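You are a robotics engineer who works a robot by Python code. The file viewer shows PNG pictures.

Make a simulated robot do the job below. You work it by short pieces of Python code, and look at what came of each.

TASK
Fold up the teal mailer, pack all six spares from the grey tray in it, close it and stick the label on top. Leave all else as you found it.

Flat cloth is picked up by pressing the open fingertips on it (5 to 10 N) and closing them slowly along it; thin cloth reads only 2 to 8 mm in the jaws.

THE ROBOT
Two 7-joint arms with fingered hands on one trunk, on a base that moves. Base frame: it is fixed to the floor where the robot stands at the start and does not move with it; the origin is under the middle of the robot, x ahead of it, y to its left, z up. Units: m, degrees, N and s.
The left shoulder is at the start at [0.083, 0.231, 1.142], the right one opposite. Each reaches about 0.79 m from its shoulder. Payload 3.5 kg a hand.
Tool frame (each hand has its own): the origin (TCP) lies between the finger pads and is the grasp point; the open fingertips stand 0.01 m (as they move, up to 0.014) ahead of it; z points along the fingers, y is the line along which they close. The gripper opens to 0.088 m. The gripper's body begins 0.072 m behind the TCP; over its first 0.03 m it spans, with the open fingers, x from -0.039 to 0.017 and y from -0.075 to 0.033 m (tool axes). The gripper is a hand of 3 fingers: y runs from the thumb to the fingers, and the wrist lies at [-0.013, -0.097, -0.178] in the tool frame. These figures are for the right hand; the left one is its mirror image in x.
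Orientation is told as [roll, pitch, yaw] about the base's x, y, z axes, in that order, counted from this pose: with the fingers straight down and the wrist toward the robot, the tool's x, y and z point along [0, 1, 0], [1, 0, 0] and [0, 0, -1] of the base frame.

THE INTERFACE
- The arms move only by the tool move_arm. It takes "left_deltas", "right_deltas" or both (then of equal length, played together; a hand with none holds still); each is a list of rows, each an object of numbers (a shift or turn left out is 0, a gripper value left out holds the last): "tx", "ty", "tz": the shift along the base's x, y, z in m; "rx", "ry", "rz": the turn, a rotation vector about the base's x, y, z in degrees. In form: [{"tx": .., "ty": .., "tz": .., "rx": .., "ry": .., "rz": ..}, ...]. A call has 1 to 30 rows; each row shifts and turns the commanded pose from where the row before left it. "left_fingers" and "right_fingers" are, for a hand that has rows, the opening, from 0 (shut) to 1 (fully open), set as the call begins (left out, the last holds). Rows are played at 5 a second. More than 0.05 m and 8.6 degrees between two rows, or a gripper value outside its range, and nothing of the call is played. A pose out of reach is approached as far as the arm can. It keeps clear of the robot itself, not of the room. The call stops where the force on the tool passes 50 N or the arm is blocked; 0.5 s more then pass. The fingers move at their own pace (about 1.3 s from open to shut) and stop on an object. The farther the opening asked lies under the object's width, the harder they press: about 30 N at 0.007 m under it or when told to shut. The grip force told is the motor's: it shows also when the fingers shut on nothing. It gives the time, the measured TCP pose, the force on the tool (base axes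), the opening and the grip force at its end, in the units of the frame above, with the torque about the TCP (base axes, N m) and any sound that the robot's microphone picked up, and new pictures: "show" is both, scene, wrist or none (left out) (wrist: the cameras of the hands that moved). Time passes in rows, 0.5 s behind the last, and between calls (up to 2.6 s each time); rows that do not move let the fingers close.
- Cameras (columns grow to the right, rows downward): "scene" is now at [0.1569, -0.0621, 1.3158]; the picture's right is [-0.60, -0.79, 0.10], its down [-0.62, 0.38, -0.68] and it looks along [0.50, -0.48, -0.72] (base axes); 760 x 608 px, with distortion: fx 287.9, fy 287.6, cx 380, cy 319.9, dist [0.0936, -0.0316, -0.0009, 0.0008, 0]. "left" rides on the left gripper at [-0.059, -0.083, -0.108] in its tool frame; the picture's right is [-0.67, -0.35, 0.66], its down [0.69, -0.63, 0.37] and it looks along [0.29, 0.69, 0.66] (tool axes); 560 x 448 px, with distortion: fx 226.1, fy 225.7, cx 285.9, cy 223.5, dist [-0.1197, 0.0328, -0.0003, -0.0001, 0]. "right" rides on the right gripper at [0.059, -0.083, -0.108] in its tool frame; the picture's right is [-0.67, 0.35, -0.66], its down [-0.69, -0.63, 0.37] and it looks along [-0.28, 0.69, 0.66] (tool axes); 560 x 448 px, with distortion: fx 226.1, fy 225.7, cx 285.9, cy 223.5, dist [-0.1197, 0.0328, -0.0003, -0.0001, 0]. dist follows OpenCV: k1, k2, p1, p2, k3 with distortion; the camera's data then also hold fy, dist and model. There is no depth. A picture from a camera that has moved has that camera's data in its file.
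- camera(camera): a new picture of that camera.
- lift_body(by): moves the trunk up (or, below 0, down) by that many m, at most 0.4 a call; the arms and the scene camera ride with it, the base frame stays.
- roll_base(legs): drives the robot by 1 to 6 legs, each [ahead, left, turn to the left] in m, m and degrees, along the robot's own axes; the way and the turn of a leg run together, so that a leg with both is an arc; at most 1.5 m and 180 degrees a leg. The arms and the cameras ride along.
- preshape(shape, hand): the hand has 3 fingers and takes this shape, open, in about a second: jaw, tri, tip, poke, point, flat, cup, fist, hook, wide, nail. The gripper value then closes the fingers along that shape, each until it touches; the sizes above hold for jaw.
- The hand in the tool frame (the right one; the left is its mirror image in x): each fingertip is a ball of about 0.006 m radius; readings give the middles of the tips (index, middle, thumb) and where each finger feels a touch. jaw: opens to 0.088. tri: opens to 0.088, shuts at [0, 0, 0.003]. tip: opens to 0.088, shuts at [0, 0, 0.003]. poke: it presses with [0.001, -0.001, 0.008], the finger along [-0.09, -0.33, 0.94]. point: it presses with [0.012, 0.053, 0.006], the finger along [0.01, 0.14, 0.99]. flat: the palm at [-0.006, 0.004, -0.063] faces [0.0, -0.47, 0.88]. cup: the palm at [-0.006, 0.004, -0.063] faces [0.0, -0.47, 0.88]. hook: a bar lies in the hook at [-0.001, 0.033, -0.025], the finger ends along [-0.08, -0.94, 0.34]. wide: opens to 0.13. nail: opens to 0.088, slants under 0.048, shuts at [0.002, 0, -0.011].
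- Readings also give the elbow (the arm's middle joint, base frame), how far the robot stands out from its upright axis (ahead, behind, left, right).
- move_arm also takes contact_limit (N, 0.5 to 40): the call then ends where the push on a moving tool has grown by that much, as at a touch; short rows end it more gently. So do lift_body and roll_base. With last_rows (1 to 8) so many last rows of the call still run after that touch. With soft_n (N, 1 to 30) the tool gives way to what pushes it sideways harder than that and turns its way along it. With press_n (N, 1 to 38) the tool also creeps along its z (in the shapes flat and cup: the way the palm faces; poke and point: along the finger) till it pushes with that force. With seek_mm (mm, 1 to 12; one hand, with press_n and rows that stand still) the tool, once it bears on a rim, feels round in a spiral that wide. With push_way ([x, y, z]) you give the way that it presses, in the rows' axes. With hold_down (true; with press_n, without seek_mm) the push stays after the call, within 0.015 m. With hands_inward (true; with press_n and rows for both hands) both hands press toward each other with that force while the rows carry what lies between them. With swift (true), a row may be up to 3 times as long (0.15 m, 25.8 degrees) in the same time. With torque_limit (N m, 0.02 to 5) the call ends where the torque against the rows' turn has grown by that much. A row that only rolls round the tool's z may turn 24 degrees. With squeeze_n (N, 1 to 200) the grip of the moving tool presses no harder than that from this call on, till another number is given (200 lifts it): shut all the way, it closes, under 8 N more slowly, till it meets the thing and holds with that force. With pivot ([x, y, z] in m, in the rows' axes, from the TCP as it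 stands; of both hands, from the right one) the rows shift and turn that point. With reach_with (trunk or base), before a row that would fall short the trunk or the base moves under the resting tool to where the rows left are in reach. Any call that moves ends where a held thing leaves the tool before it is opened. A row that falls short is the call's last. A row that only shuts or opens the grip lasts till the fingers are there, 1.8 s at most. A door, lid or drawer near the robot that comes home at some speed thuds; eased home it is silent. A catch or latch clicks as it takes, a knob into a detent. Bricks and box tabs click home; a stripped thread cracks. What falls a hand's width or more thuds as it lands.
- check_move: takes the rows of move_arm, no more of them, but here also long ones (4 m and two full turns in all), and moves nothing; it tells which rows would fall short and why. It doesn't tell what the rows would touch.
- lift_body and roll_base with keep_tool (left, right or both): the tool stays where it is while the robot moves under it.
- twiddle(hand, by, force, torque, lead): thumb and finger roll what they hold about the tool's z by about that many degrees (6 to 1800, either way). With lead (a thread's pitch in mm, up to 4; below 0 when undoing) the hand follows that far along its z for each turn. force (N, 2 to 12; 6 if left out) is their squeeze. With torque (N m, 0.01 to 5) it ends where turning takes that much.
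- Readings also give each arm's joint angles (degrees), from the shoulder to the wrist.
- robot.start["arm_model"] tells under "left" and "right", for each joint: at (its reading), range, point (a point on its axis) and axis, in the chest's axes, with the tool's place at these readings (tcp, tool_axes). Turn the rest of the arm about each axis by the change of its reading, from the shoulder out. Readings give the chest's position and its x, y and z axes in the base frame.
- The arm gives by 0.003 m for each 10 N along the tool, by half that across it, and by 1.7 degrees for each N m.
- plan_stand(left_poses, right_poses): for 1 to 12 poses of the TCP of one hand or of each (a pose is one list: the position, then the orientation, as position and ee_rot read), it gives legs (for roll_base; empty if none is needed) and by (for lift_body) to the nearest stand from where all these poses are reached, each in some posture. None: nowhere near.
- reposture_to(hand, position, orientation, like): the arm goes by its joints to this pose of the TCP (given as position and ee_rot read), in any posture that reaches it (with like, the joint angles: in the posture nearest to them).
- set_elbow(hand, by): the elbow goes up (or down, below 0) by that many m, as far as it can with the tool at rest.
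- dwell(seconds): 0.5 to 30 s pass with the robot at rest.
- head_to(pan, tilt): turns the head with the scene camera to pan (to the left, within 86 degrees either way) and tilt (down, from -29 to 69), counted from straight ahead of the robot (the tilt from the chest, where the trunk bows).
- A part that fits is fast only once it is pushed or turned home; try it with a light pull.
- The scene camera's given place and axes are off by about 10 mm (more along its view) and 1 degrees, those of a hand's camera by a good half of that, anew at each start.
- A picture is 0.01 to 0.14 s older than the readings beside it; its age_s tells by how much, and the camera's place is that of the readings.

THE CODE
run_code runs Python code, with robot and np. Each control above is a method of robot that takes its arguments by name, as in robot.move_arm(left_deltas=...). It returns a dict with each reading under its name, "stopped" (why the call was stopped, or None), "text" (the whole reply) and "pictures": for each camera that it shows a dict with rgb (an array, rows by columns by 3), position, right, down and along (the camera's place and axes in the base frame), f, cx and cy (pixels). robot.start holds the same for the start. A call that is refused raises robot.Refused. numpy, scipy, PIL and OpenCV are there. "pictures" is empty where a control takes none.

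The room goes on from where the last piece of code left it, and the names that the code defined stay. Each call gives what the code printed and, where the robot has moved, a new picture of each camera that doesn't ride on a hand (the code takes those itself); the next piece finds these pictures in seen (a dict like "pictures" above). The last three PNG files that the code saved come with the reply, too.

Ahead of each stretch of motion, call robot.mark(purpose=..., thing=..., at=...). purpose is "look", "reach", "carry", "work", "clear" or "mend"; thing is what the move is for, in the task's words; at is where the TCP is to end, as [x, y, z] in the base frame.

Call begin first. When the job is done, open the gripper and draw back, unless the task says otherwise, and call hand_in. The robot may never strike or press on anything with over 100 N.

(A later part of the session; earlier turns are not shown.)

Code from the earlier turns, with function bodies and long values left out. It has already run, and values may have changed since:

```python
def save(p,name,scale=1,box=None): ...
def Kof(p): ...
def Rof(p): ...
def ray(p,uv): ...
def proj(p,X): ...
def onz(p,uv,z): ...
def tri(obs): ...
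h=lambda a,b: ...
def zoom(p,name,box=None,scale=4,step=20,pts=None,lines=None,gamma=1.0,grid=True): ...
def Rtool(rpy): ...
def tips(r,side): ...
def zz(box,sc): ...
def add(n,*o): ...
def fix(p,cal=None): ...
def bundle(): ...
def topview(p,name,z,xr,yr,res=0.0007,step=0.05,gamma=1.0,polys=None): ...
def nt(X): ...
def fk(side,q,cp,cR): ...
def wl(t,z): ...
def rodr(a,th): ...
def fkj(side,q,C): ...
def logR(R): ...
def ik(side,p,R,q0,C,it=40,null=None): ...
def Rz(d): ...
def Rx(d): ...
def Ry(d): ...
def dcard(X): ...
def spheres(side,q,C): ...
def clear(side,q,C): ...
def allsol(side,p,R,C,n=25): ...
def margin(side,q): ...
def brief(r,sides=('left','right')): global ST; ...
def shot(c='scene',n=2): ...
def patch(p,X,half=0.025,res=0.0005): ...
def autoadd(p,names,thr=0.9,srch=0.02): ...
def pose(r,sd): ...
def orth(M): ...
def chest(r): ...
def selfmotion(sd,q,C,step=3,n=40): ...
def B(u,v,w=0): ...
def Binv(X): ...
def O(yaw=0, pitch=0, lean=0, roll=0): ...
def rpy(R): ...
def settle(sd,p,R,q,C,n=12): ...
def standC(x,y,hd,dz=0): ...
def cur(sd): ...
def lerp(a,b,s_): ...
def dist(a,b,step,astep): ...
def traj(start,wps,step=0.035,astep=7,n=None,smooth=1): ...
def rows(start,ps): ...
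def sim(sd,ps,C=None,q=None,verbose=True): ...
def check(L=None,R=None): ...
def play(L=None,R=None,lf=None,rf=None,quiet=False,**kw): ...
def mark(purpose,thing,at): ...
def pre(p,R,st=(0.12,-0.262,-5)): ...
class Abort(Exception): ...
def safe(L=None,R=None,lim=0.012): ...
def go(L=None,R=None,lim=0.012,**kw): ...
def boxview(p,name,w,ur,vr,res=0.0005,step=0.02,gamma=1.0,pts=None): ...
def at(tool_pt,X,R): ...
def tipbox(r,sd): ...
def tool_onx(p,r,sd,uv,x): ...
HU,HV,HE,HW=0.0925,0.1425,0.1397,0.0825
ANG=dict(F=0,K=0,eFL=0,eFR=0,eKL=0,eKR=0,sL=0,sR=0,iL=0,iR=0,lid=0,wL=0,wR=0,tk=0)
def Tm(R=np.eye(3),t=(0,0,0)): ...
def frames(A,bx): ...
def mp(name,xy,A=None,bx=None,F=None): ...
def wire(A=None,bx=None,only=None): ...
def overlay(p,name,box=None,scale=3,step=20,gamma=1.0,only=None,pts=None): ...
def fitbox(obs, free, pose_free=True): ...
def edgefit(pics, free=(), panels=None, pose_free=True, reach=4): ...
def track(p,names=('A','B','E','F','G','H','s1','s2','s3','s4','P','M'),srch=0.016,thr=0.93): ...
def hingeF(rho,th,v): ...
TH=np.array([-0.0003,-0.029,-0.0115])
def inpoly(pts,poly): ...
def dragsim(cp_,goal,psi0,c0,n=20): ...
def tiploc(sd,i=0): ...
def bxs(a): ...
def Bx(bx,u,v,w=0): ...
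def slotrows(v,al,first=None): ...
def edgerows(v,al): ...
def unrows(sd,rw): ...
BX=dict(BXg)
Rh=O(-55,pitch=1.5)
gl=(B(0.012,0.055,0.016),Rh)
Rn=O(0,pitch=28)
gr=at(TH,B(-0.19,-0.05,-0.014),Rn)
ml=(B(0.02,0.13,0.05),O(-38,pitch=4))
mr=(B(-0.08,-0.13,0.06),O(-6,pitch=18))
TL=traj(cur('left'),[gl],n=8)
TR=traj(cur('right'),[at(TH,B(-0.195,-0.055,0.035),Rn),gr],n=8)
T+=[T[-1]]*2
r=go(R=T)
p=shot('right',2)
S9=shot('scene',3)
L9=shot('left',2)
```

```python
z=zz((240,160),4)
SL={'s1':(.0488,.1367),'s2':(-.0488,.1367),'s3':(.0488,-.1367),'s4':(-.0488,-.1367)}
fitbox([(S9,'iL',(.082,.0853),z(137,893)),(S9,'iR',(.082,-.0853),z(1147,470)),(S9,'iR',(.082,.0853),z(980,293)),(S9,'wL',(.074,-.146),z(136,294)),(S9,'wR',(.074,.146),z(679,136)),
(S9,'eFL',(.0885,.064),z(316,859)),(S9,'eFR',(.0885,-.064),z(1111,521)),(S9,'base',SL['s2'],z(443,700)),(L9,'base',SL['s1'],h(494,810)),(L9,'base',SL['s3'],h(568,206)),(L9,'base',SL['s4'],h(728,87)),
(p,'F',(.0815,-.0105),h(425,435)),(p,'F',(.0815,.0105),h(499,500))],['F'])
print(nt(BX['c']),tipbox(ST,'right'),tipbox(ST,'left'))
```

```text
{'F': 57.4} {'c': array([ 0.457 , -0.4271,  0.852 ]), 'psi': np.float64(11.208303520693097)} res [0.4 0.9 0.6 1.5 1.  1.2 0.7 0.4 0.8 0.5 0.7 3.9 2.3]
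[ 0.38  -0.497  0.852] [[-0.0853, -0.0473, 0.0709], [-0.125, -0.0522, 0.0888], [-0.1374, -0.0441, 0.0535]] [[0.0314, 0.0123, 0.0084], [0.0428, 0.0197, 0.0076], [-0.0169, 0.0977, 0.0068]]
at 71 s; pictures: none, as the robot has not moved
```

```python
mark('work','teal mailer',cur('left')[0])
r=robot.move_arm(left_deltas=[{'tz':0}]*3,press_n=20,hold_down=True); brief(r); print(tipbox(r,'left'),r['left_fingertips'])
T=[at(TH,hingeF(0.069,th,-0.047),O(-2,pitch=20-8*(th-50)/55)) for th in (58,68,78,88,97,105)]; T+=[T[-1]]*2
mark('work','front wall of the teal mailer',T[-1][0])
r=go(R=T); print(tipbox(r,'right'))
ANG['F']=112; Sa=shot('scene',2); overlay(Sa,'a.png',(240,160,560,400),4)
```

```text
t 72.5 stopped: None
  left [0.4566, -0.3708, 0.8615] [0.2, -1.5, -46.1] F [3.4, 2.4, 20.8] T [0.28, 0.23, 0.01] gap 0.0778 0.0 jaw
    q [49.8, 6.3, -53.9, 72.9, 48.9, -65.8, 34.3] elb [0.2319, -0.049, 1.0403] {'wall': 0.403, 'card': 0.216, 'table': 0.053, 'back': 0.617}
  right [0.3609, -0.4913, 0.9051] [0.1, -19.5, 9.3] F [-2.1, -1.9, -2.4] T [0.02, -0.08, 0.03] gap 0.0438 0.1 nail
    q [-11.5, 29.6, -14.0, 133.1, 22.7, -65.1, 41.7] elb [-0.034, -0.6553, 0.9759] {'wall': 0.16, 'card': 0.447, 'table': 0.125, 'back': 0.757}
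  >> left_mean force: [2.31, 1.59, 17.12]
  >> left_still pressing with: 20
  >> left_touch: [-, [0.0083, 0.0526, 0.0085], [-0.003, -0.052, 0.0065]]
  >> right_mean force: [-1.97, -1.55, -2.86]
  >> right_touch: [-, -, [-0.0004, -0.0246, -0.0131]]
  >> left joints allow a turn about the tool's z of: [60.0, -50.0]
[[0.0327, 0.0105, 0.0089], [0.0442, 0.0179, 0.008], [-0.0146, 0.0945, 0.0085]] [[-0.0056, 0.0497, 0.0019], [0.008, 0.0496, 0.0028], [0.0, -0.0466, -0.0002]]
sim right 8 rows err 0.000 margin 13 {'wall': 0.085, 'card': 0.421, 'table': 0.099, 'back': 0.681} [ 12.  45. -27. 122.  35. -75.  63.] [ 0.09 -0.71  1.03]
t 74.4 stopped: None
  right [0.4223, -0.482, 0.9144] [-0.4, -11.6, 9.0] F [-4.0, 0.6, 0.0] T [0.02, 0.01, -0.01] gap 0.0438 0.1 nail
    q [5.6, 27.6, -13.4, 123.2, 36.2, -83.0, 45.4] elb [0.0609, -0.6418, 0.9711] {'wall': 0.158, 'card': 0.421, 'table': 0.104, 'back': 0.683}
  >> left_mean force: [2.96, 1.1, 18.79]
  >> left_still pressing with: 20
  >> left_touch: [-, [0.0085, 0.0531, 0.0089], [-0.002, -0.0524, 0.0059]]
  >> right_mean force: [-3.64, 0.2, -0.13]
  >> right_touch: [-, -, [-0.0031, -0.0246, -0.0039]]
  >> right joints allow a turn about the tool's z of: [60.0, -290.0]
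    box right [-0.0447 -0.0471  0.0624] miss mm [-0.9  0.5  2. ]
[[-0.0195, -0.0491, 0.0781], [-0.0564, -0.0537, 0.1012], [-0.0761, -0.0461, 0.0678]]
at 75 s; pictures: scene, a.png
```

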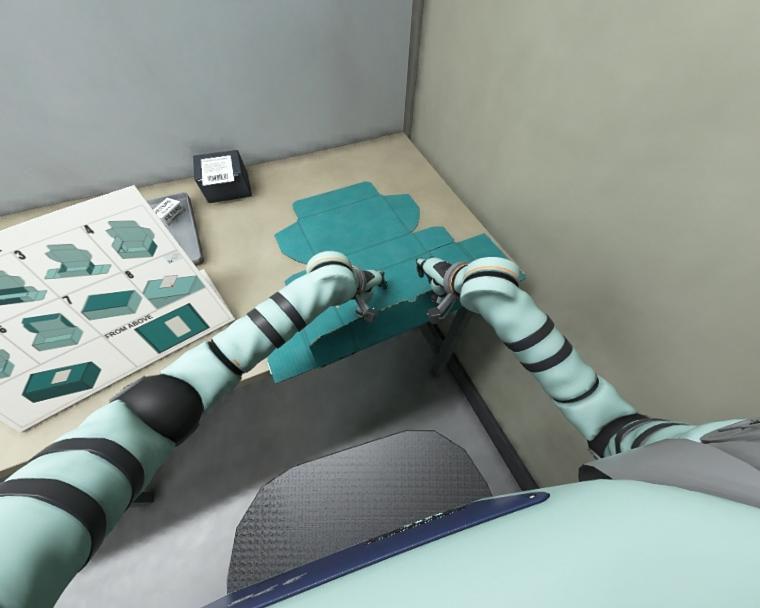

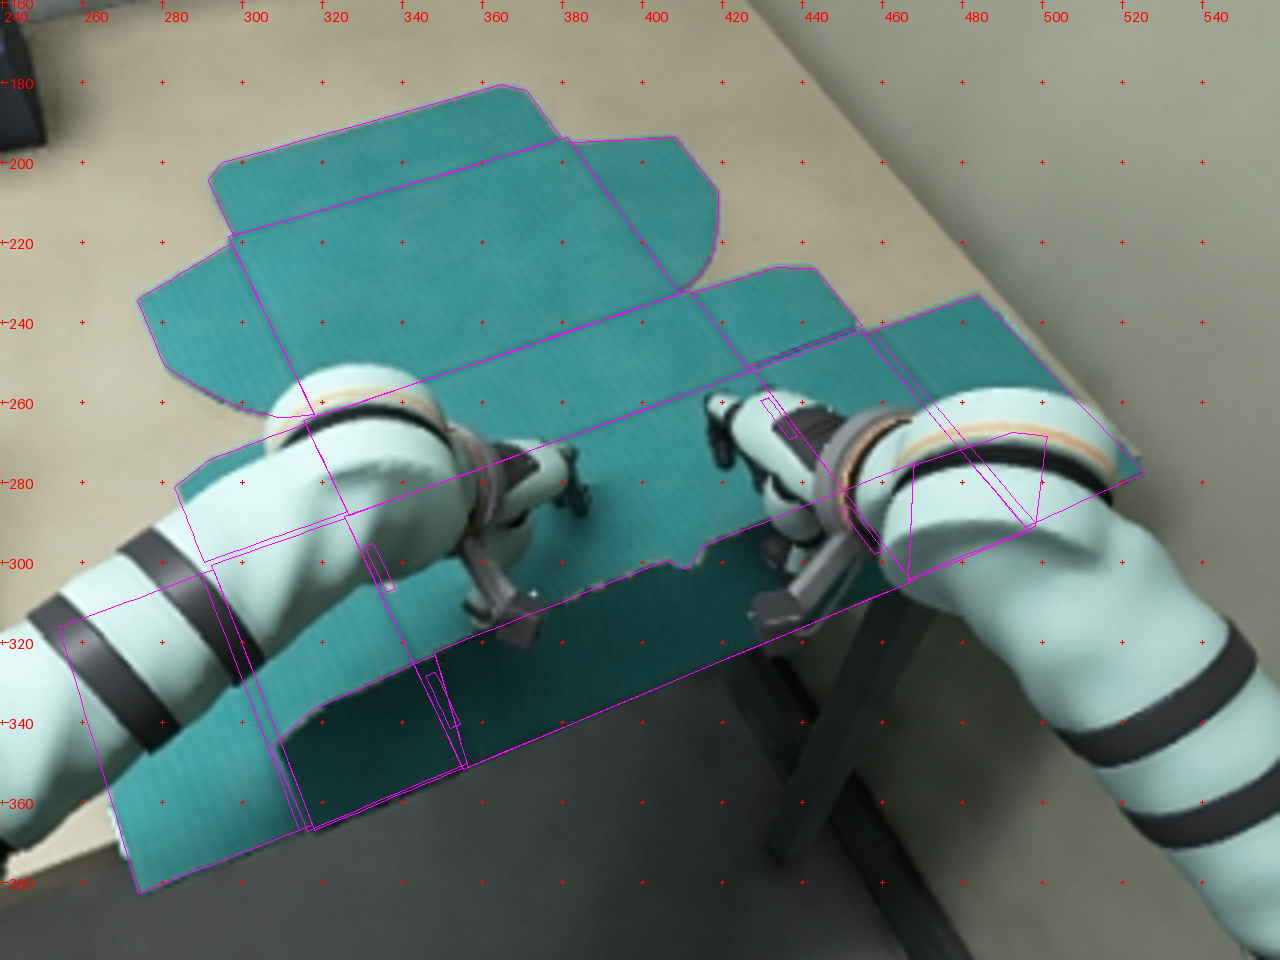

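```python
T=[at(TH,B(-0.088,-0.047,0.070),O(-2,pitch=14)),at(TH,B(-0.102,-0.05,0.072),O(-2,pitch=17)),at(TH,B(-0.118,-0.06,0.072),O(-2,pitch=20)),at(TH,B(-0.13,-0.08,0.072),O(-2,pitch=22))]
mark('clear','front wall of the teal mailer',T[-1][0])
r=go(R=T); print(tipbox(r,'right'))
ANG['F']=90; Sa=shot('scene',2); overlay(Sa,'a.png',(240,230,560,400),4)
p=shot('right',2); overlay(p,'b.png',None,2,50,only=['F','base','eFL','eFR'])
```

```text
sim right 4 rows err 0.000 margin 12 {'wall': 0.091, 'card': 0.428, 'table': 0.107, 'back': 0.697} [ -9.  45. -15. 132.  23. -58.  53.] [-0.01 -0.72  1.02]
t 77.0 stopped: None
  right [0.3801, -0.5261, 0.9215] [0.1, -21.9, 9.2] F [-2.3, -0.2, -0.3] T [-0.02, -0.03, 0.02] gap 0.0445 0.1 nail
    q [-10.8, 34.3, -8.1, 131.3, 28.8, -60.2, 38.8] elb [-0.0259, -0.6809, 0.9932] {'wall': 0.136, 'card': 0.478, 'table': 0.129, 'back': 0.747}
  >> left_still pressing with: 20
  >> left_touch: [-, [0.0086, 0.0518, 0.0088], [-0.003, -0.0519, 0.0053]]
  >> right_touch: [-, -, [0.0005, -0.0238, -0.0101]]
  >> right joints allow a turn about the tool's z of: [50.0, -50.0]
    box right [-0.0946 -0.0821  0.0695] miss mm [ 4.4 -0.5 -2.7]
[[-0.0726, -0.084, 0.0895], [-0.1131, -0.0889, 0.1056], [-0.1252, -0.0812, 0.0679]]
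at 78 s; pictures: scene, a.png, b.png
```

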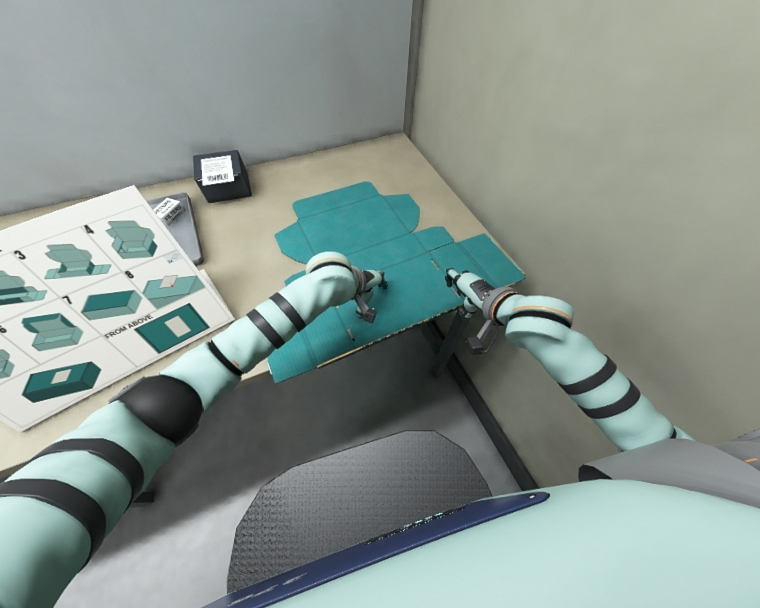

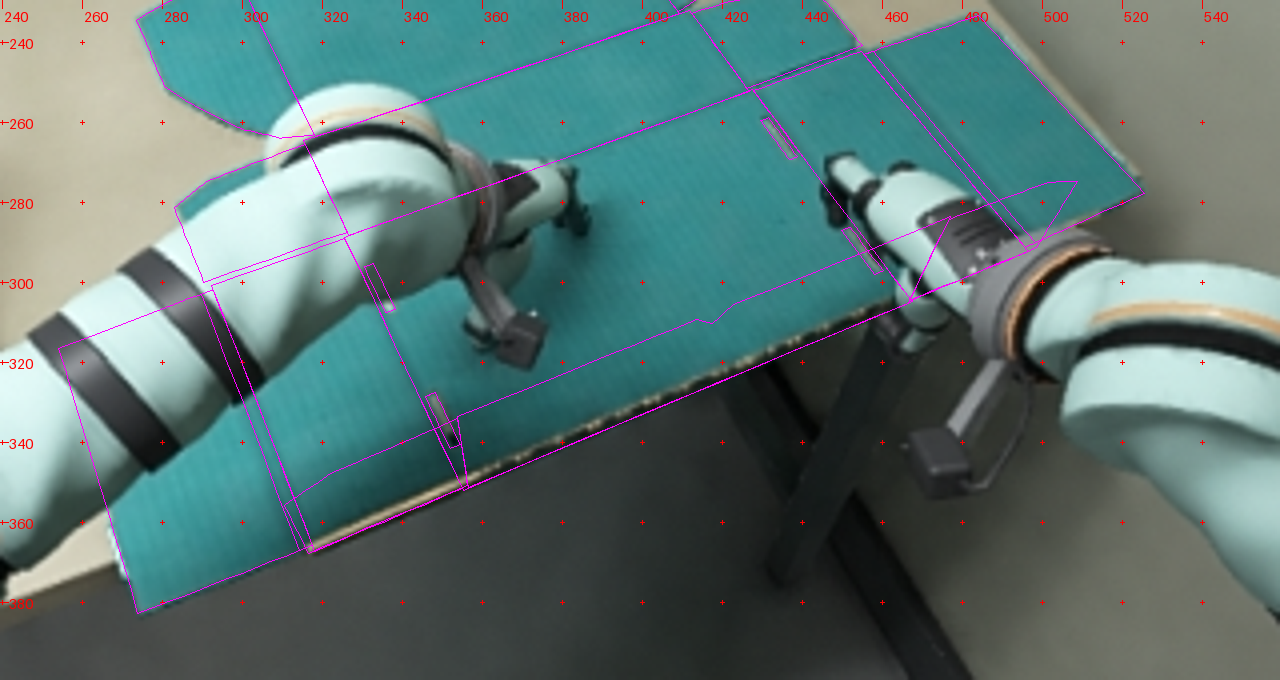

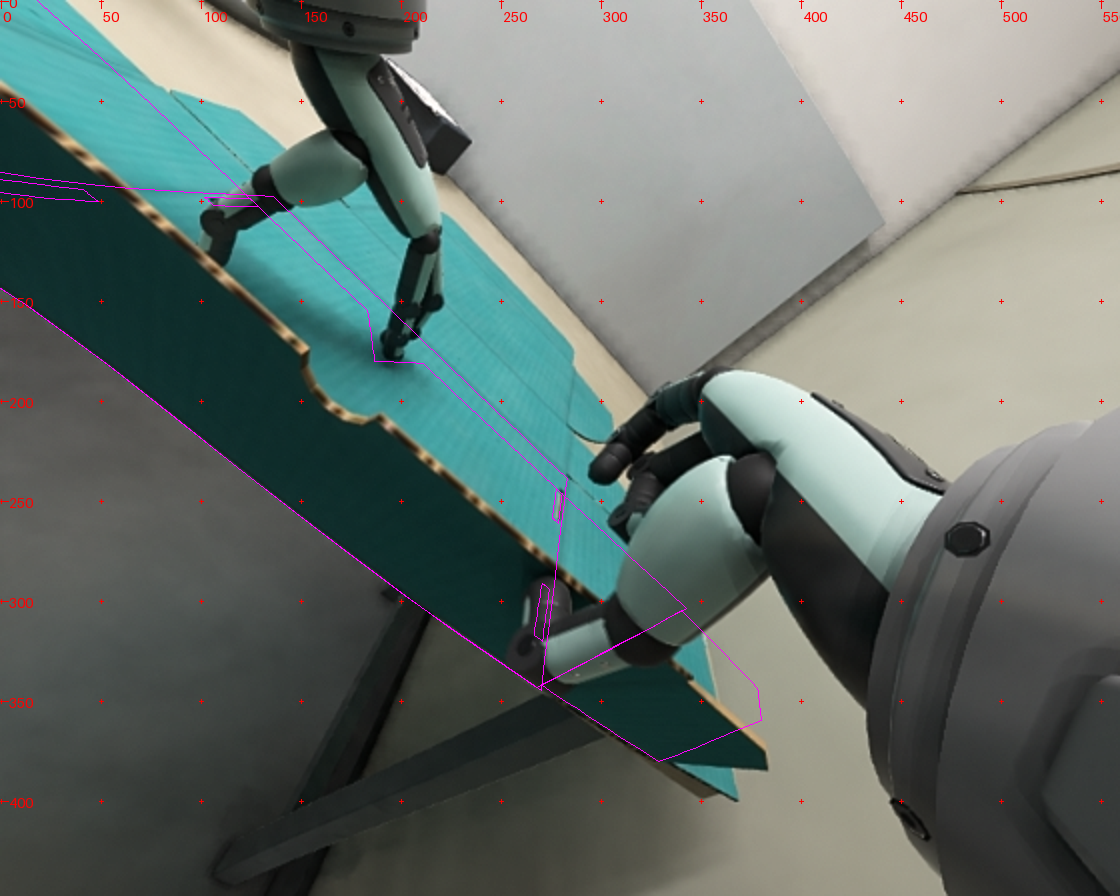

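```python
fitbox([(p,'F',(.0815,-.0105),h(308,350)),(p,'F',(.0815,.0105),h(383,416))],['F'],False)
def mf(r,sd): return (np.array(r[sd+'_mean force'])@Rz(BX['psi'])).round(2)
r=robot.dwell(seconds=2); brief(r,['right']); print(mf(r,'right'),tipbox(r,'right'))
```

```text
{'F': 71.2} {'c': array([ 0.457 , -0.4271,  0.852 ]), 'psi': np.float64(11.208303520693097)} res [2.4 6.2]
t 82.1 stopped: None
  right [0.38, -0.5259, 0.9215] [0.1, -21.9, 9.2] F [-0.9, -0.5, -0.6] T [-0.01, -0.01, 0.01] gap 0.0438 0.2 nail
    q [-10.8, 34.3, -8.1, 131.2, 28.8, -60.2, 38.8] elb [-0.0259, -0.6809, 0.9932] {'wall': 0.136, 'card': 0.478, 'table': 0.128, 'back': 0.747}
  >> left_mean force: [2.15, 1.96, 19.04]
  >> left_still pressing with: 20
  >> left_touch: [-, [0.0083, 0.0527, 0.0107], [-0.004, -0.0518, 0.0057]]
  >> right_mean force: [-1.04, -0.23, -0.38]
  >> right_touch: [-, -, [-0.0004, -0.0232, -0.0113]]
[-1.06 -0.02 -0.38] [[-0.0727, -0.0838, 0.0895], [-0.1131, -0.0886, 0.1056], [-0.1258, -0.0804, 0.0698]]
at 82 s; pictures: scene
```

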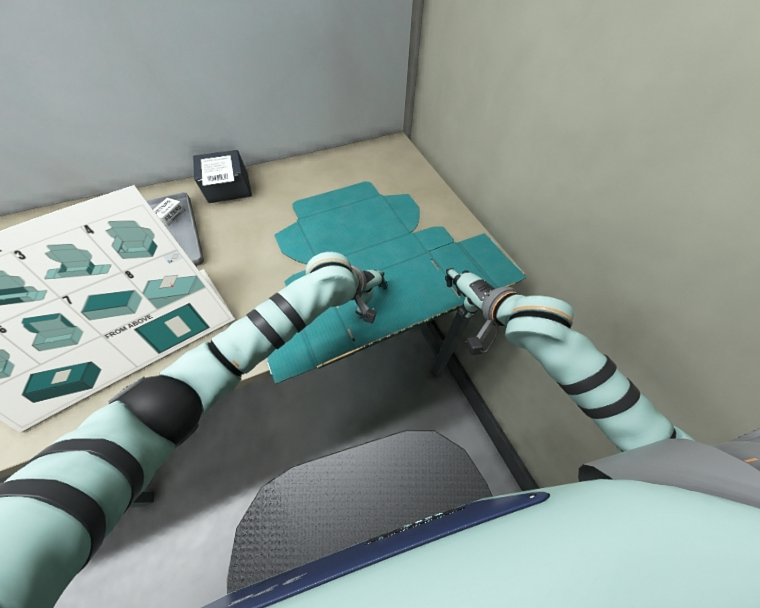

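```python
for k in range(3):
    r=robot.dwell(seconds=4); ST=r; print(r['clock'],mf(r,'right'),r.get('right_touch'),r['right_position'])
p=shot('right',2); overlay(p,'b.png',None,2,50,only=['F','base','eFL','eFR'])
```

```text
88.2 [-0.97 -0.06 -0.06] [None, None, [0.0, -0.023, -0.0115]] [0.3802, -0.5261, 0.9214]
92.3 [-0.94 -0.01 -0.24] [None, None, [-0.0002, -0.0236, -0.0112]] [0.38, -0.526, 0.9214]
96.4 [-0.99 -0.06 -0.44] [None, None, [0.0009, -0.0222, -0.011]] [0.38, -0.526, 0.9214]
at 97 s; pictures: scene, b.png
```

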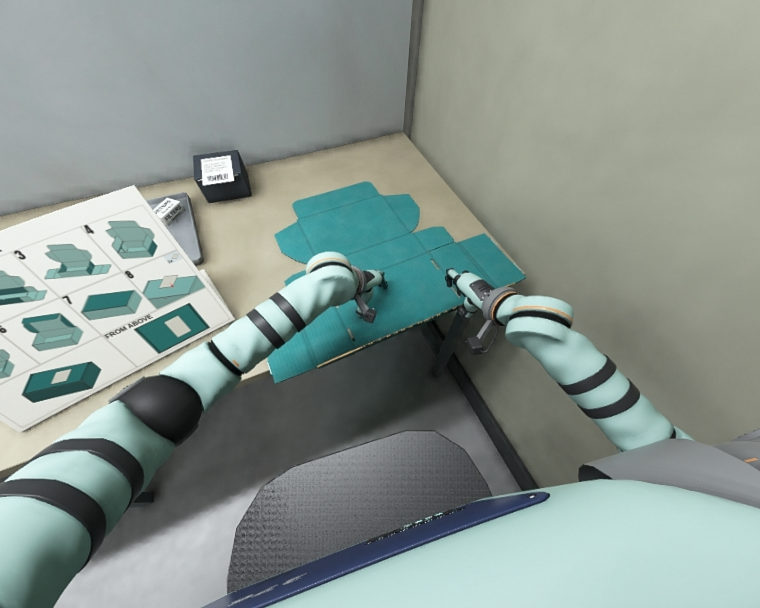

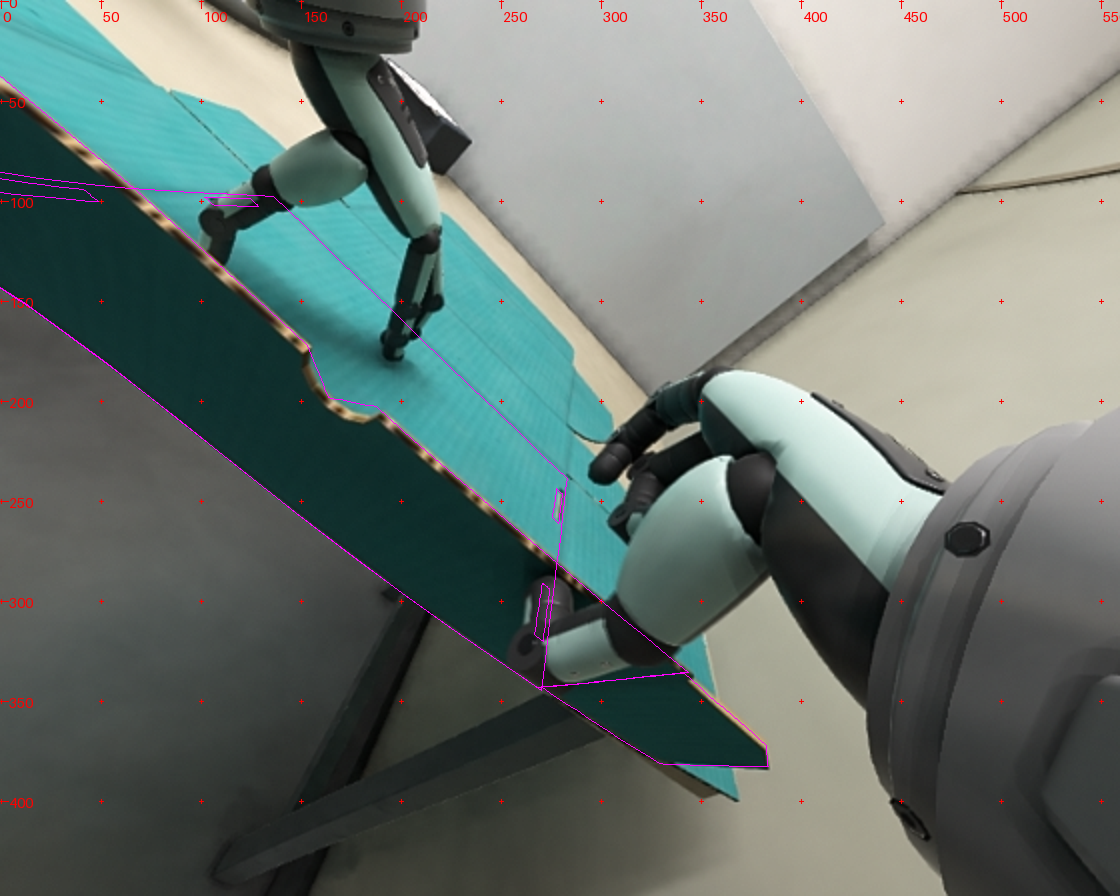

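```python
ml=tiploc('left',1); X=tips(ST,'left')[1]
Rl=O(-88,pitch=1.0); p0,R0_=cur('left')
TL=[at(ml,X,lerp((p0,R0_),(p0,Rl),a)[1]) for a in np.linspace(0.2,1,5)]
TR=[at(TH,hingeF(rho,th,v),O(-2,pitch=pt)) for rho,th,v,pt in ((0.076,72,-0.078,20),(0.073,82,-0.074,18),(0.071,92,-0.07,15),(0.070,103,-0.066,12))]
safe(TL,TR)
mark('work','front wall of the teal mailer',TL[-1][0])
r=play(L=TL+[TL[-1]]*2,press_n=18,hold_down=True); print(tipbox(r,'left'))
T2=[at(TH,hingeF(0.070,th,-0.066),O(-2,pitch=12-8*(th-103)/45)) for th in (112,121,130,139,147)]
mark('work','front wall of the teal mailer',T2[-1][0])
r=go(R=TR,quiet=True)
r=go(R=T2+[T2[-1]]*2,contact_limit=5); print(tipbox(r,'right'),mf(r,'right') if 'right_mean force' in r else '')
ANG['F']=155; Sa=shot('scene',2); overlay(Sa,'a.png',(240,230,560,400),4)
```

```text
sim left 5 rows err 0.000 margin 30 {'wall': 0.404, 'card': 0.176, 'table': 0.052, 'back': 0.561} [ 60.   7. -54.  53.  88. -61. -21.] [ 0.26 -0.06  1.08]
sim right 4 rows err 0.000 margin 15 {'wall': 0.09, 'card': 0.437, 'table': 0.101, 'back': 0.682} [  9.  44. -21. 122.  38. -74.  57.] [ 0.07 -0.71  1.02]
t 100.6 stopped: None
  left [0.4768, -0.3535, 0.8618] [0.2, -1.5, -76.0] F [-0.8, 1.0, 17.9] T [-0.33, -0.17, 0.28] gap 0.0781 0.2 jaw
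    q [57.5, 7.4, -52.3, 56.0, 85.3, -61.7, -19.1] elb [0.2598, -0.0533, 1.0788] {'wall': 0.417, 'card': 0.176, 'table': 0.053, 'back': 0.565}
  >> left_mean force: [-0.83, 1.27, 18.14]
  >> left_still pressing with: 18
  >> left_touch: [-, [0.0079, 0.0545, 0.0094], [0.0013, -0.0513, 0.006]]
  >> right_mean force: [-0.78, -0.48, -0.53]
  >> right_touch: [-, -, [0.0009, -0.0233, -0.0107]]
  >> left joints allow a turn about the tool's z of: [20.0, -90.0]
    box left [0.0338 0.0684 0.0098] miss mm [-0.6  0.5 -0.5]
[[0.0306, 0.0184, 0.0092], [0.0452, 0.0179, 0.0088], [0.0319, 0.1151, 0.0089]]
sim right 4 rows err 0.000 margin 15 {'wall': 0.09, 'card': 0.437, 'table': 0.101, 'back': 0.682} [  9.  44. -21. 122.  38. -74.  57.] [ 0.07 -0.71  1.02]
t 102.1 stopped: None
  >> left_still pressing with: 18
  >> left_touch: [-, [0.0075, 0.0532, 0.009], [-0.0024, -0.0519, 0.0063]]
  >> right_touch: [-, -, [-0.0029, -0.0252, -0.0045]]
  >> right joints allow a turn about the tool's z of: [70.0, -280.0]
sim right 7 rows err 0.000 margin 25 {'wall': 0.085, 'card': 0.402, 'table': 0.068, 'back': 0.63} [ 22.  45. -32. 107.  45. -73.  59.] [ 0.13 -0.7   1.04]
t 104.7 stopped: stopped in row 4 (right hand): the force on the tool changed by as much as was asked; the commanded pose now lies on the row's line, as far along as the tool got
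  right [0.4513, -0.4948, 0.899] [0.0, -6.7, 9.4] F [-2.6, 1.0, 3.4] T [-0.08, 0.03, -0.02] gap 0.0439 0.2 nail
    q [11.8, 30.1, -13.9, 114.0, 42.5, -83.5, 44.9] elb [0.0941, -0.6493, 0.9836] {'wall': 0.144, 'card': 0.415, 'table': 0.088, 'back': 0.65}
  >> left_still pressing with: 18
  >> left_touch: [-, [0.0081, 0.0529, 0.0093], [-0.0011, -0.0523, 0.0059]]
  >> right_touch: [-, -, [-0.0014, -0.0252, -0.0043]]
  >> right joints allow a turn about the tool's z of: [70.0, -280.0]
  >> stopped in row 4 (right hand): the force on the tool changed by as much as was asked; the commanded pose now lies on the row's line, as far along as the tool got
    box right [-0.0187 -0.0653  0.047 ] miss mm [-14.7  -1.4  19.2]
[[0.0078, -0.0672, 0.0605], [-0.027, -0.0723, 0.0866], [-0.0487, -0.0625, 0.0552]]
at 105 s; pictures: scene, a.png
```

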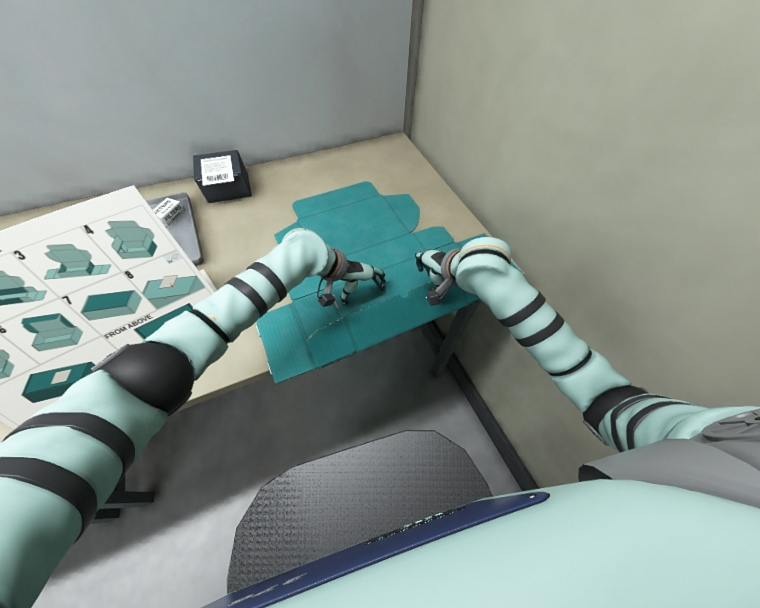

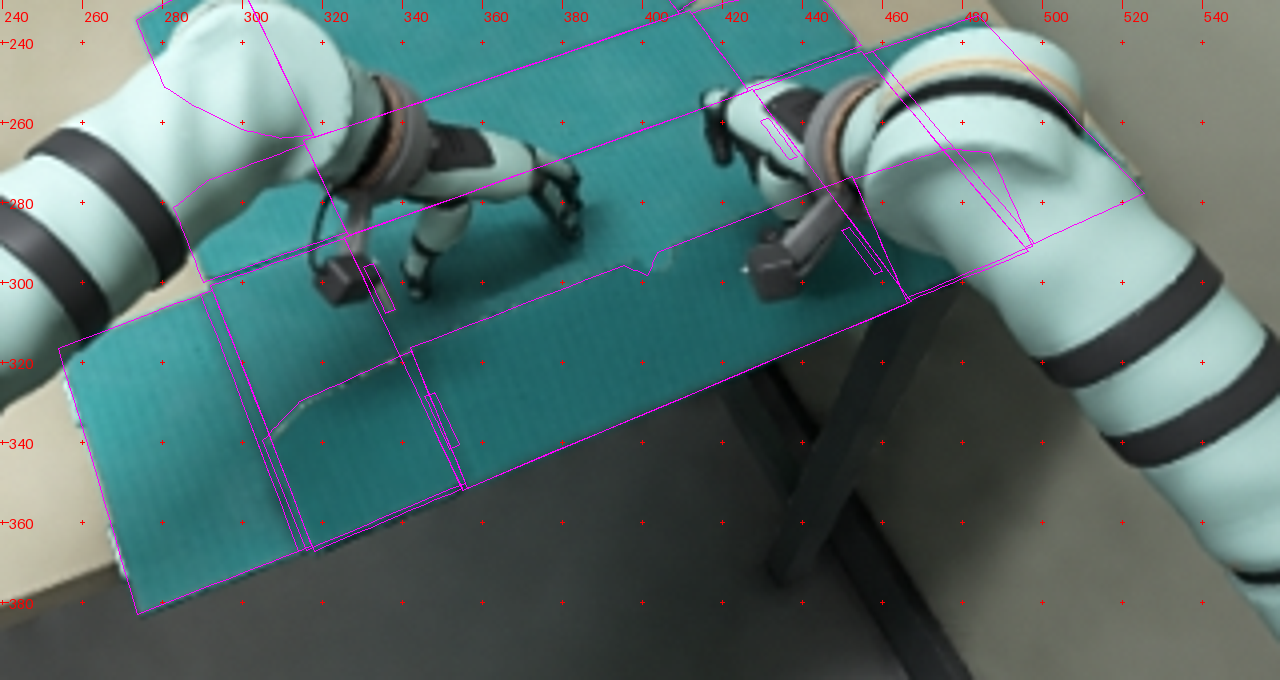

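```python
T2=[at(TH,hingeF(0.071,th,-0.064),O(-2,pitch=6.5)) for th in (131,134)]
mark('work','front wall of the teal mailer',T2[-1][0])
r=go(R=T2+[T2[-1]]*3); tb=tipbox(r,'right')[2]; print(tb,np.degrees(np.arctan2(tb[2]+.001,-(tb[0]+HU))),mf(r,'right'))
L9=shot('left',2); ANG['F']=140; overlay(L9,'a.png',None,2,50)
```

```text
sim right 5 rows err 0.000 margin 32 {'wall': 0.089, 'card': 0.41, 'table': 0.081, 'back': 0.642} [ 18.  44. -27. 112.  43. -75.  58.] [ 0.12 -0.7   1.03]
t 106.4 stopped: None
  right [0.4535, -0.4944, 0.8961] [-0.1, -6.6, 8.8] F [-6.9, -0.8, 9.4] T [-0.08, 0.28, -0.04] gap 0.0433 0.1 nail
    q [12.7, 29.5, -14.2, 112.4, 41.9, -83.3, 45.0] elb [0.0997, -0.6435, 0.9802] {'wall': 0.147, 'card': 0.411, 'table': 0.086, 'back': 0.646}
  >> left_mean force: [3.4, -1.1, 16.82]
  >> left_still pressing with: 18
  >> left_touch: [-, [0.008, 0.0533, 0.0089], [-0.0026, -0.0523, 0.0058]]
  >> right_mean force: [-7.32, -0.38, 9.56]
  >> right_touch: [-, -, [-0.0028, -0.0266, -0.0045]]
  >> right joints allow a turn about the tool's z of: [70.0, -270.0]
    box right [-0.0165 -0.0653  0.0441] miss mm [-3.2 -1.2  2.2]
[-0.0474, -0.0634, 0.0517] 130.5564973284775 [-7.25  1.05  9.56]
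at 107 s; pictures: scene, a.png
```

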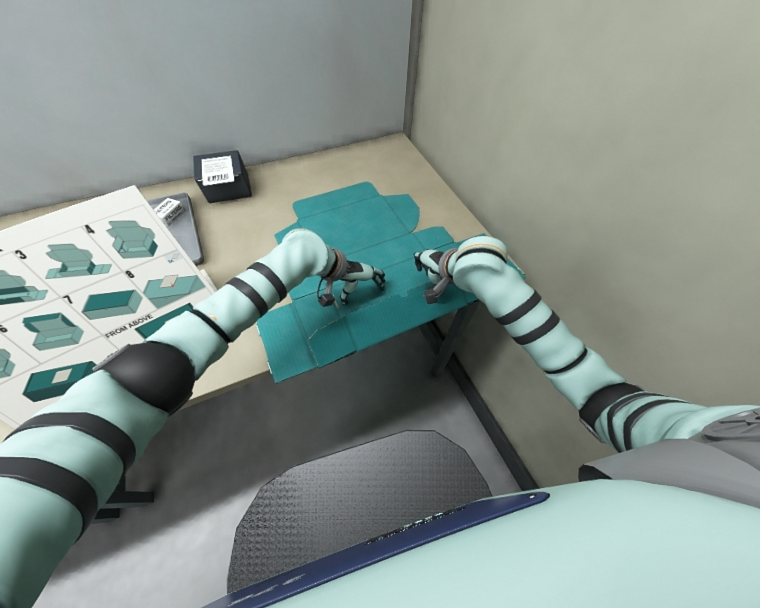

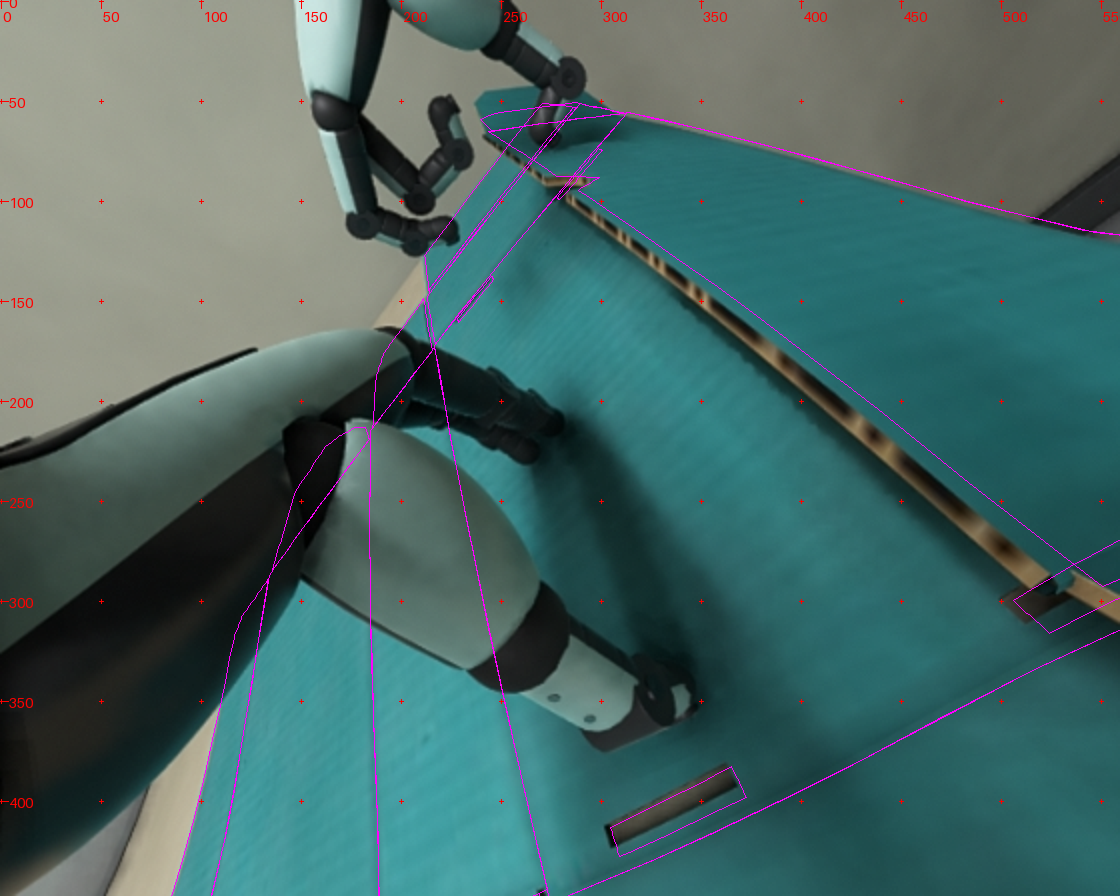

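```python
T=[at(TH,hingeF(rho,th,v),O(-2,pitch=pt)) for rho,th,v,pt in ((0.071,120,-0.065,9),(0.071,104,-0.066,12),(0.072,88,-0.068,16),(0.073,74,-0.072,20),(0.074,63,-0.08,23),(0.076,53,-0.09,25))]
mark('clear','front wall of the teal mailer',T[-1][0])
r=go(R=T+[T[-1]]*2); print(tipbox(r,'right'),mf(r,'right'))
ANG['F']=72; Sa=shot('scene',2); overlay(Sa,'a.png',(240,160,560,400),4)
p=shot('right',2); overlay(p,'b.png',None,2,50,only=['F','base','eFL','eFR'])
```

```text
sim right 8 rows err 0.000 margin 14 {'wall': 0.088, 'card': 0.422, 'table': 0.091, 'back': 0.659} [-13.  47. -15. 130.  15. -48.  55.] [-0.03 -0.73  1.03]
t 109.4 stopped: None
  right [0.3728, -0.5374, 0.9089] [-0.1, -25.2, 9.2] F [0.5, 0.0, -0.1] T [-0.03, -0.01, 0.02] gap 0.0433 0.0 nail
    q [-15.1, 34.9, -7.7, 129.5, 23.6, -49.7, 36.2] elb [-0.0495, -0.6825, 0.9965] {'wall': 0.137, 'card': 0.488, 'table': 0.123, 'back': 0.758}
  >> left_mean force: [2.28, -1.37, 18.22]
  >> left_still pressing with: 18
  >> left_touch: [-, [0.008, 0.0521, 0.0083], [-0.0028, -0.0526, 0.0062]]
  >> right_mean force: [0.15, 0.17, 0.19]
  >> right joints allow a turn about the tool's z of: [50.0, -50.0]
    box right [-0.104  -0.0918  0.0569] miss mm [ 3.3 -0.4 -4.6]
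[[-0.0832, -0.0936, 0.0781], [-0.1245, -0.0983, 0.0919], [-0.1341, -0.0907, 0.0548]] [0.18 0.14 0.19]
at 111 s; pictures: scene, a.png, b.png
```

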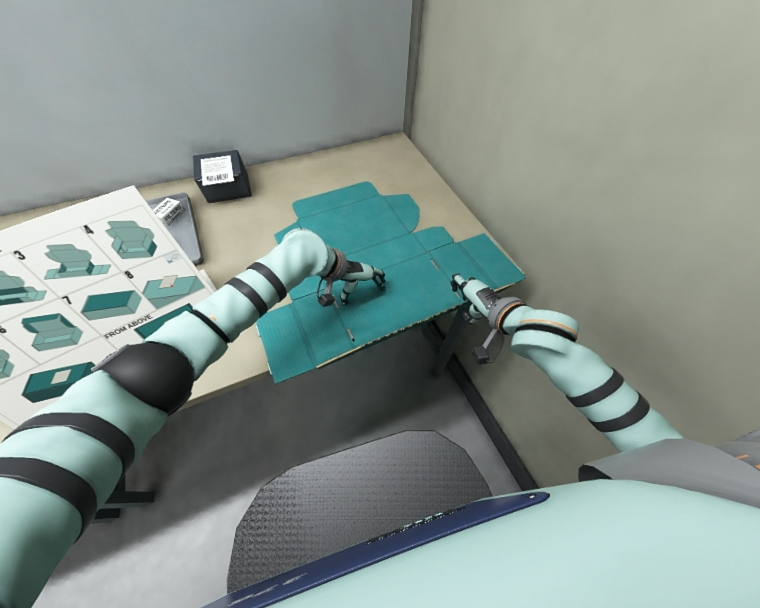

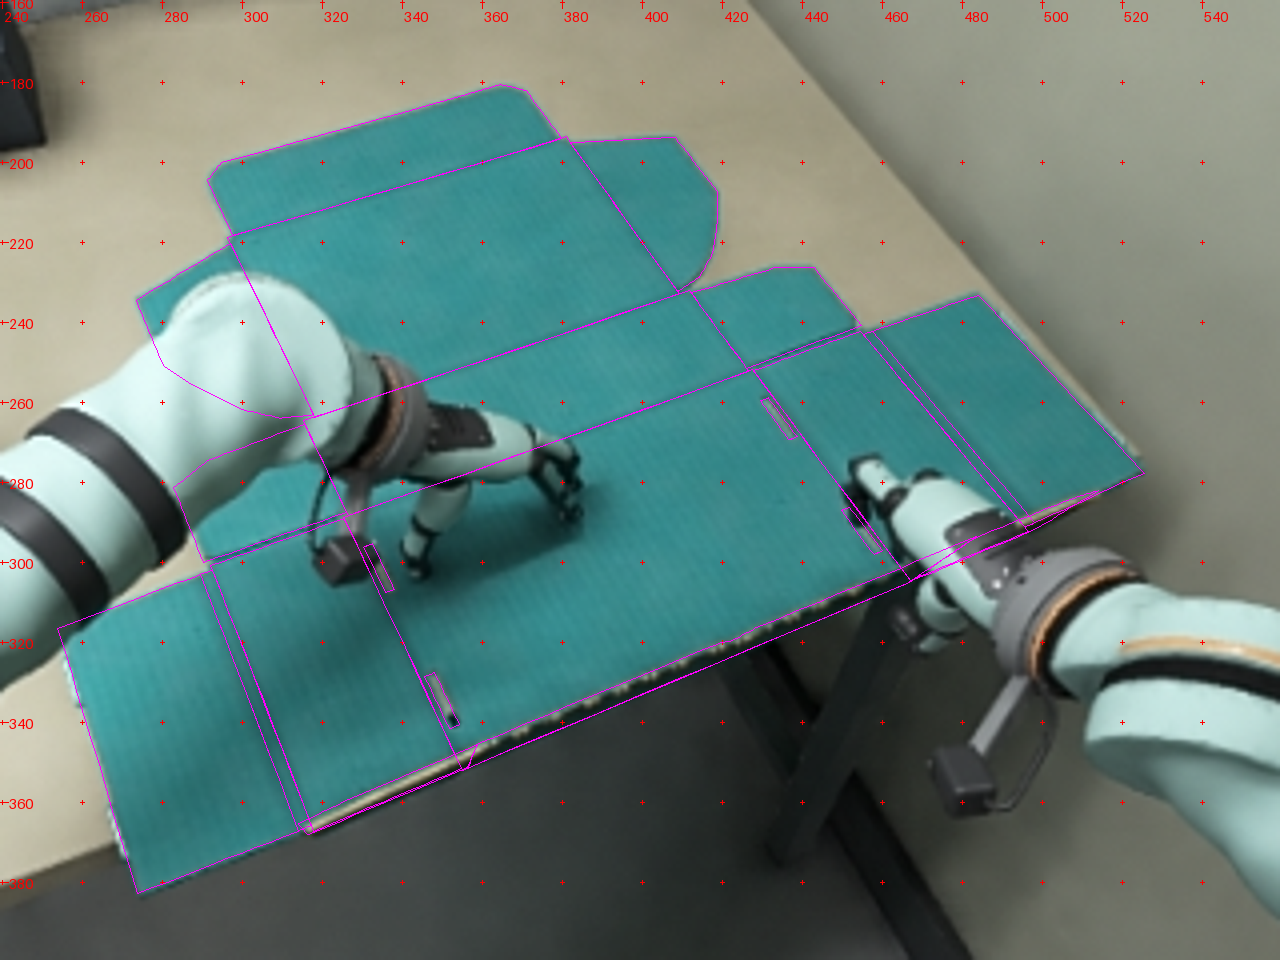

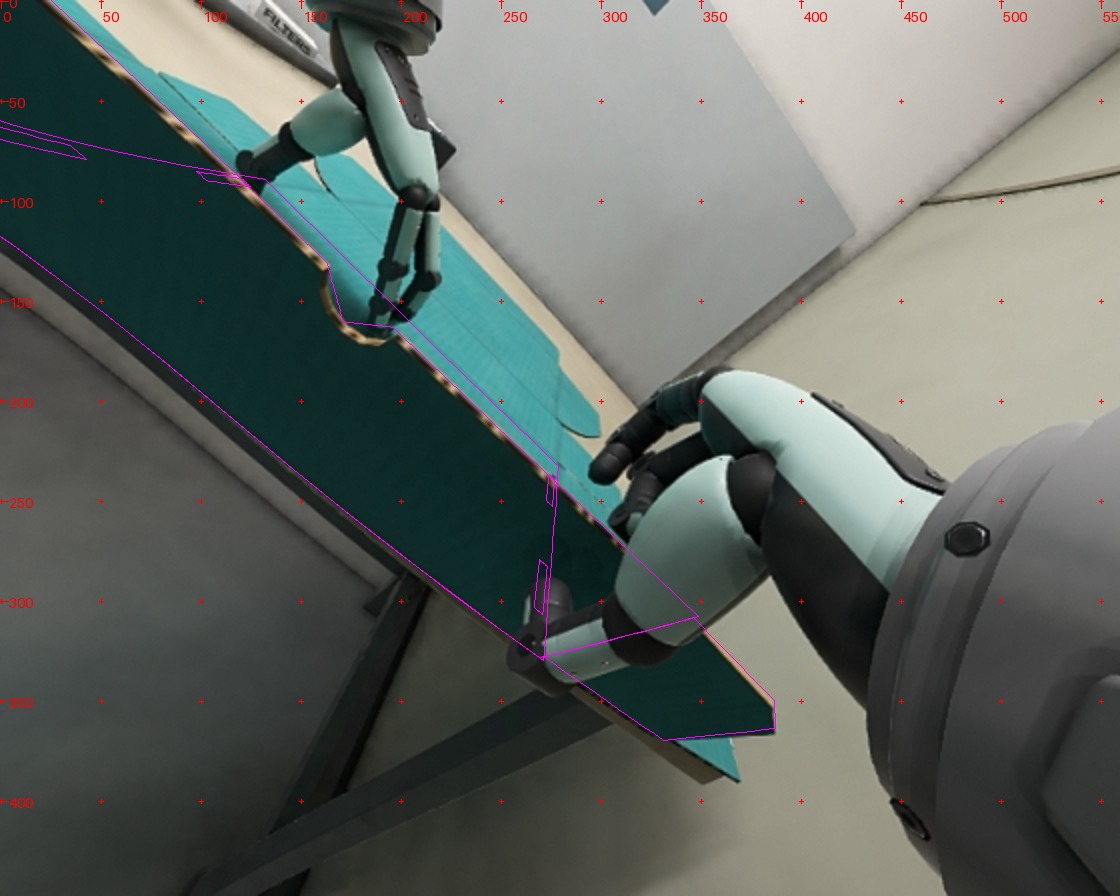

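```python
ANG['F']=71.5
def A_(**k): a=dict(ANG); a.update(k); return a
def earpt(name,e,wall,d=0.068,hh=0.055,off=-0.0095):
    sg=1 if name in('eFL','eKR') else -1
    return mp(name,np.array([[d,sg*hh,off]]),A=A_(**{name:e,name[1]:wall}))[0]
T=traj(cur('right'),[at(TH,earpt('eFR',0,71.5,off=-0.018),O(0,pitch=24))],step=0.03)
T+=[at(TH,earpt('eFR',e,w_),O(yw,pitch=pt)) for e,w_,yw,pt in ((5,74,0,23),(22,77,2,22),(40,79,6,21),(58,78,12,20),(75,76,19,19),(92,72,26,18),(105,70,32,17),(116,68,38,16))]
T2=[at(TH,earpt('eFR',e,w_),O(yw,pitch=pt)) for e,w_,yw,pt in ((124,66,41,16),(131,65,43,16),(138,64,45,16))]
for p_,R_t in T[-8:]+T2: print(Binv(p_+R_t@TH).round(3),end=' ')
mark('work','right front ear of the teal mailer',T2[-1][0])
r=go(R=T); print(tipbox(r,'right'))
ANG.update(eFR=116,F=68)
L9=shot('left',2); overlay(L9,'a.png',(100,0,460,200),4,20)
```

```text
[-0.111 -0.208  0.052] [-0.089 -0.206  0.057] [-0.067 -0.198  0.061] [-0.052 -0.184  0.065] [-0.044 -0.166  0.069] [-0.045 -0.147  0.073] [-0.047 -0.131  0.075] [-0.053 -0.118  0.075] [-0.059 -0.11   0.075] [-0.064 -0.102  0.074] [-0.069 -0.096  0.072] sim right 12 rows err 0.000 margin 18 {'wall': 0.003, 'card': 0.478, 'table': 0.091, 'back': 0.656} [ 33.  76. -53. 103. 111. -23. -32.] [ 0.14 -0.78  1.18]
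Traceback (most recent call last):
  File "code56", line 12, in <module>
    r=go(R=T); print(tipbox(r,'right'))
  File "code23", line 20, in go
    safe(L,R,lim); return play(L,R,**kw)
    ~~~~^^^^^^^^^
  File "code23", line 13, in safe
    if min(worst.values())<lim: raise Abort('clearance '+sd)
                                ^^^^^^^^^^^^^^^^^^^^^^^^^^^^
Abort: clearance right
at 111 s; pictures: none, as the robot has not moved
```

```python
T=traj(cur('right'),[at(TH,earpt('eFR',0,71.5,off=-0.018),O(-6,pitch=22))],step=0.03)
T+=[at(TH,earpt('eFR',e,w_),O(yw,pitch=pt)) for e,w_,yw,pt in ((5,74,-6,21),(22,77,-5,20),(40,79,-3,19),(58,78,0,18),(75,76,3,17),(92,72,6,16),(105,70,8,15),(114,68,10,15))]
T+=[T[-1]]*2
mark('work','right front ear of the teal mailer',T[-1][0])
r=go(R=T); print(tipbox(r,'right'),mf(r,'right'))
ANG.update(eFR=116,F=68)
L9=shot('left',2); overlay(L9,'a.png',(100,0,460,200),4,20)
```

```text
sim right 14 rows err 0.000 margin 18 {'wall': 0.027, 'card': 0.483, 'table': 0.091, 'back': 0.653} [ 16.  64. -29. 113.  49. -44.  42.] [ 0.1  -0.77  1.1 ]
t 114.2 stopped: None
  right [0.4578, -0.543, 0.9243] [0.0, -15.0, 21.4] F [0.0, -1.2, 0.8] T [-0.01, 0.04, 0.08] gap 0.0439 0.0 nail
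    q [10.3, 54.2, -18.1, 113.1, 53.6, -52.9, 32.1] elb [0.0811, -0.7426, 1.0603] {'wall': 0.051, 'card': 0.481, 'table': 0.108, 'back': 0.661}
  >> left_mean force: [1.24, -1.03, 18.95]
  >> left_still pressing with: 18
  >> left_touch: [-, [0.0078, 0.0517, 0.009], [-0.0025, -0.0531, 0.0063]]
  >> right_mean force: [0.07, -0.95, 0.26]
  >> right_touch: [-, -, [0.0044, -0.048, -0.0179]]
  >> right joints allow a turn about the tool's z of: [110.0, -260.0]
    box right [-0.0217 -0.1138  0.0723] miss mm [-0.5  1.2  0.2]
[[0.0024, -0.1106, 0.0895], [-0.0339, -0.1234, 0.1103], [-0.0522, -0.1187, 0.0756]] [-0.12 -0.95  0.26]
at 115 s; pictures: scene, a.png
```

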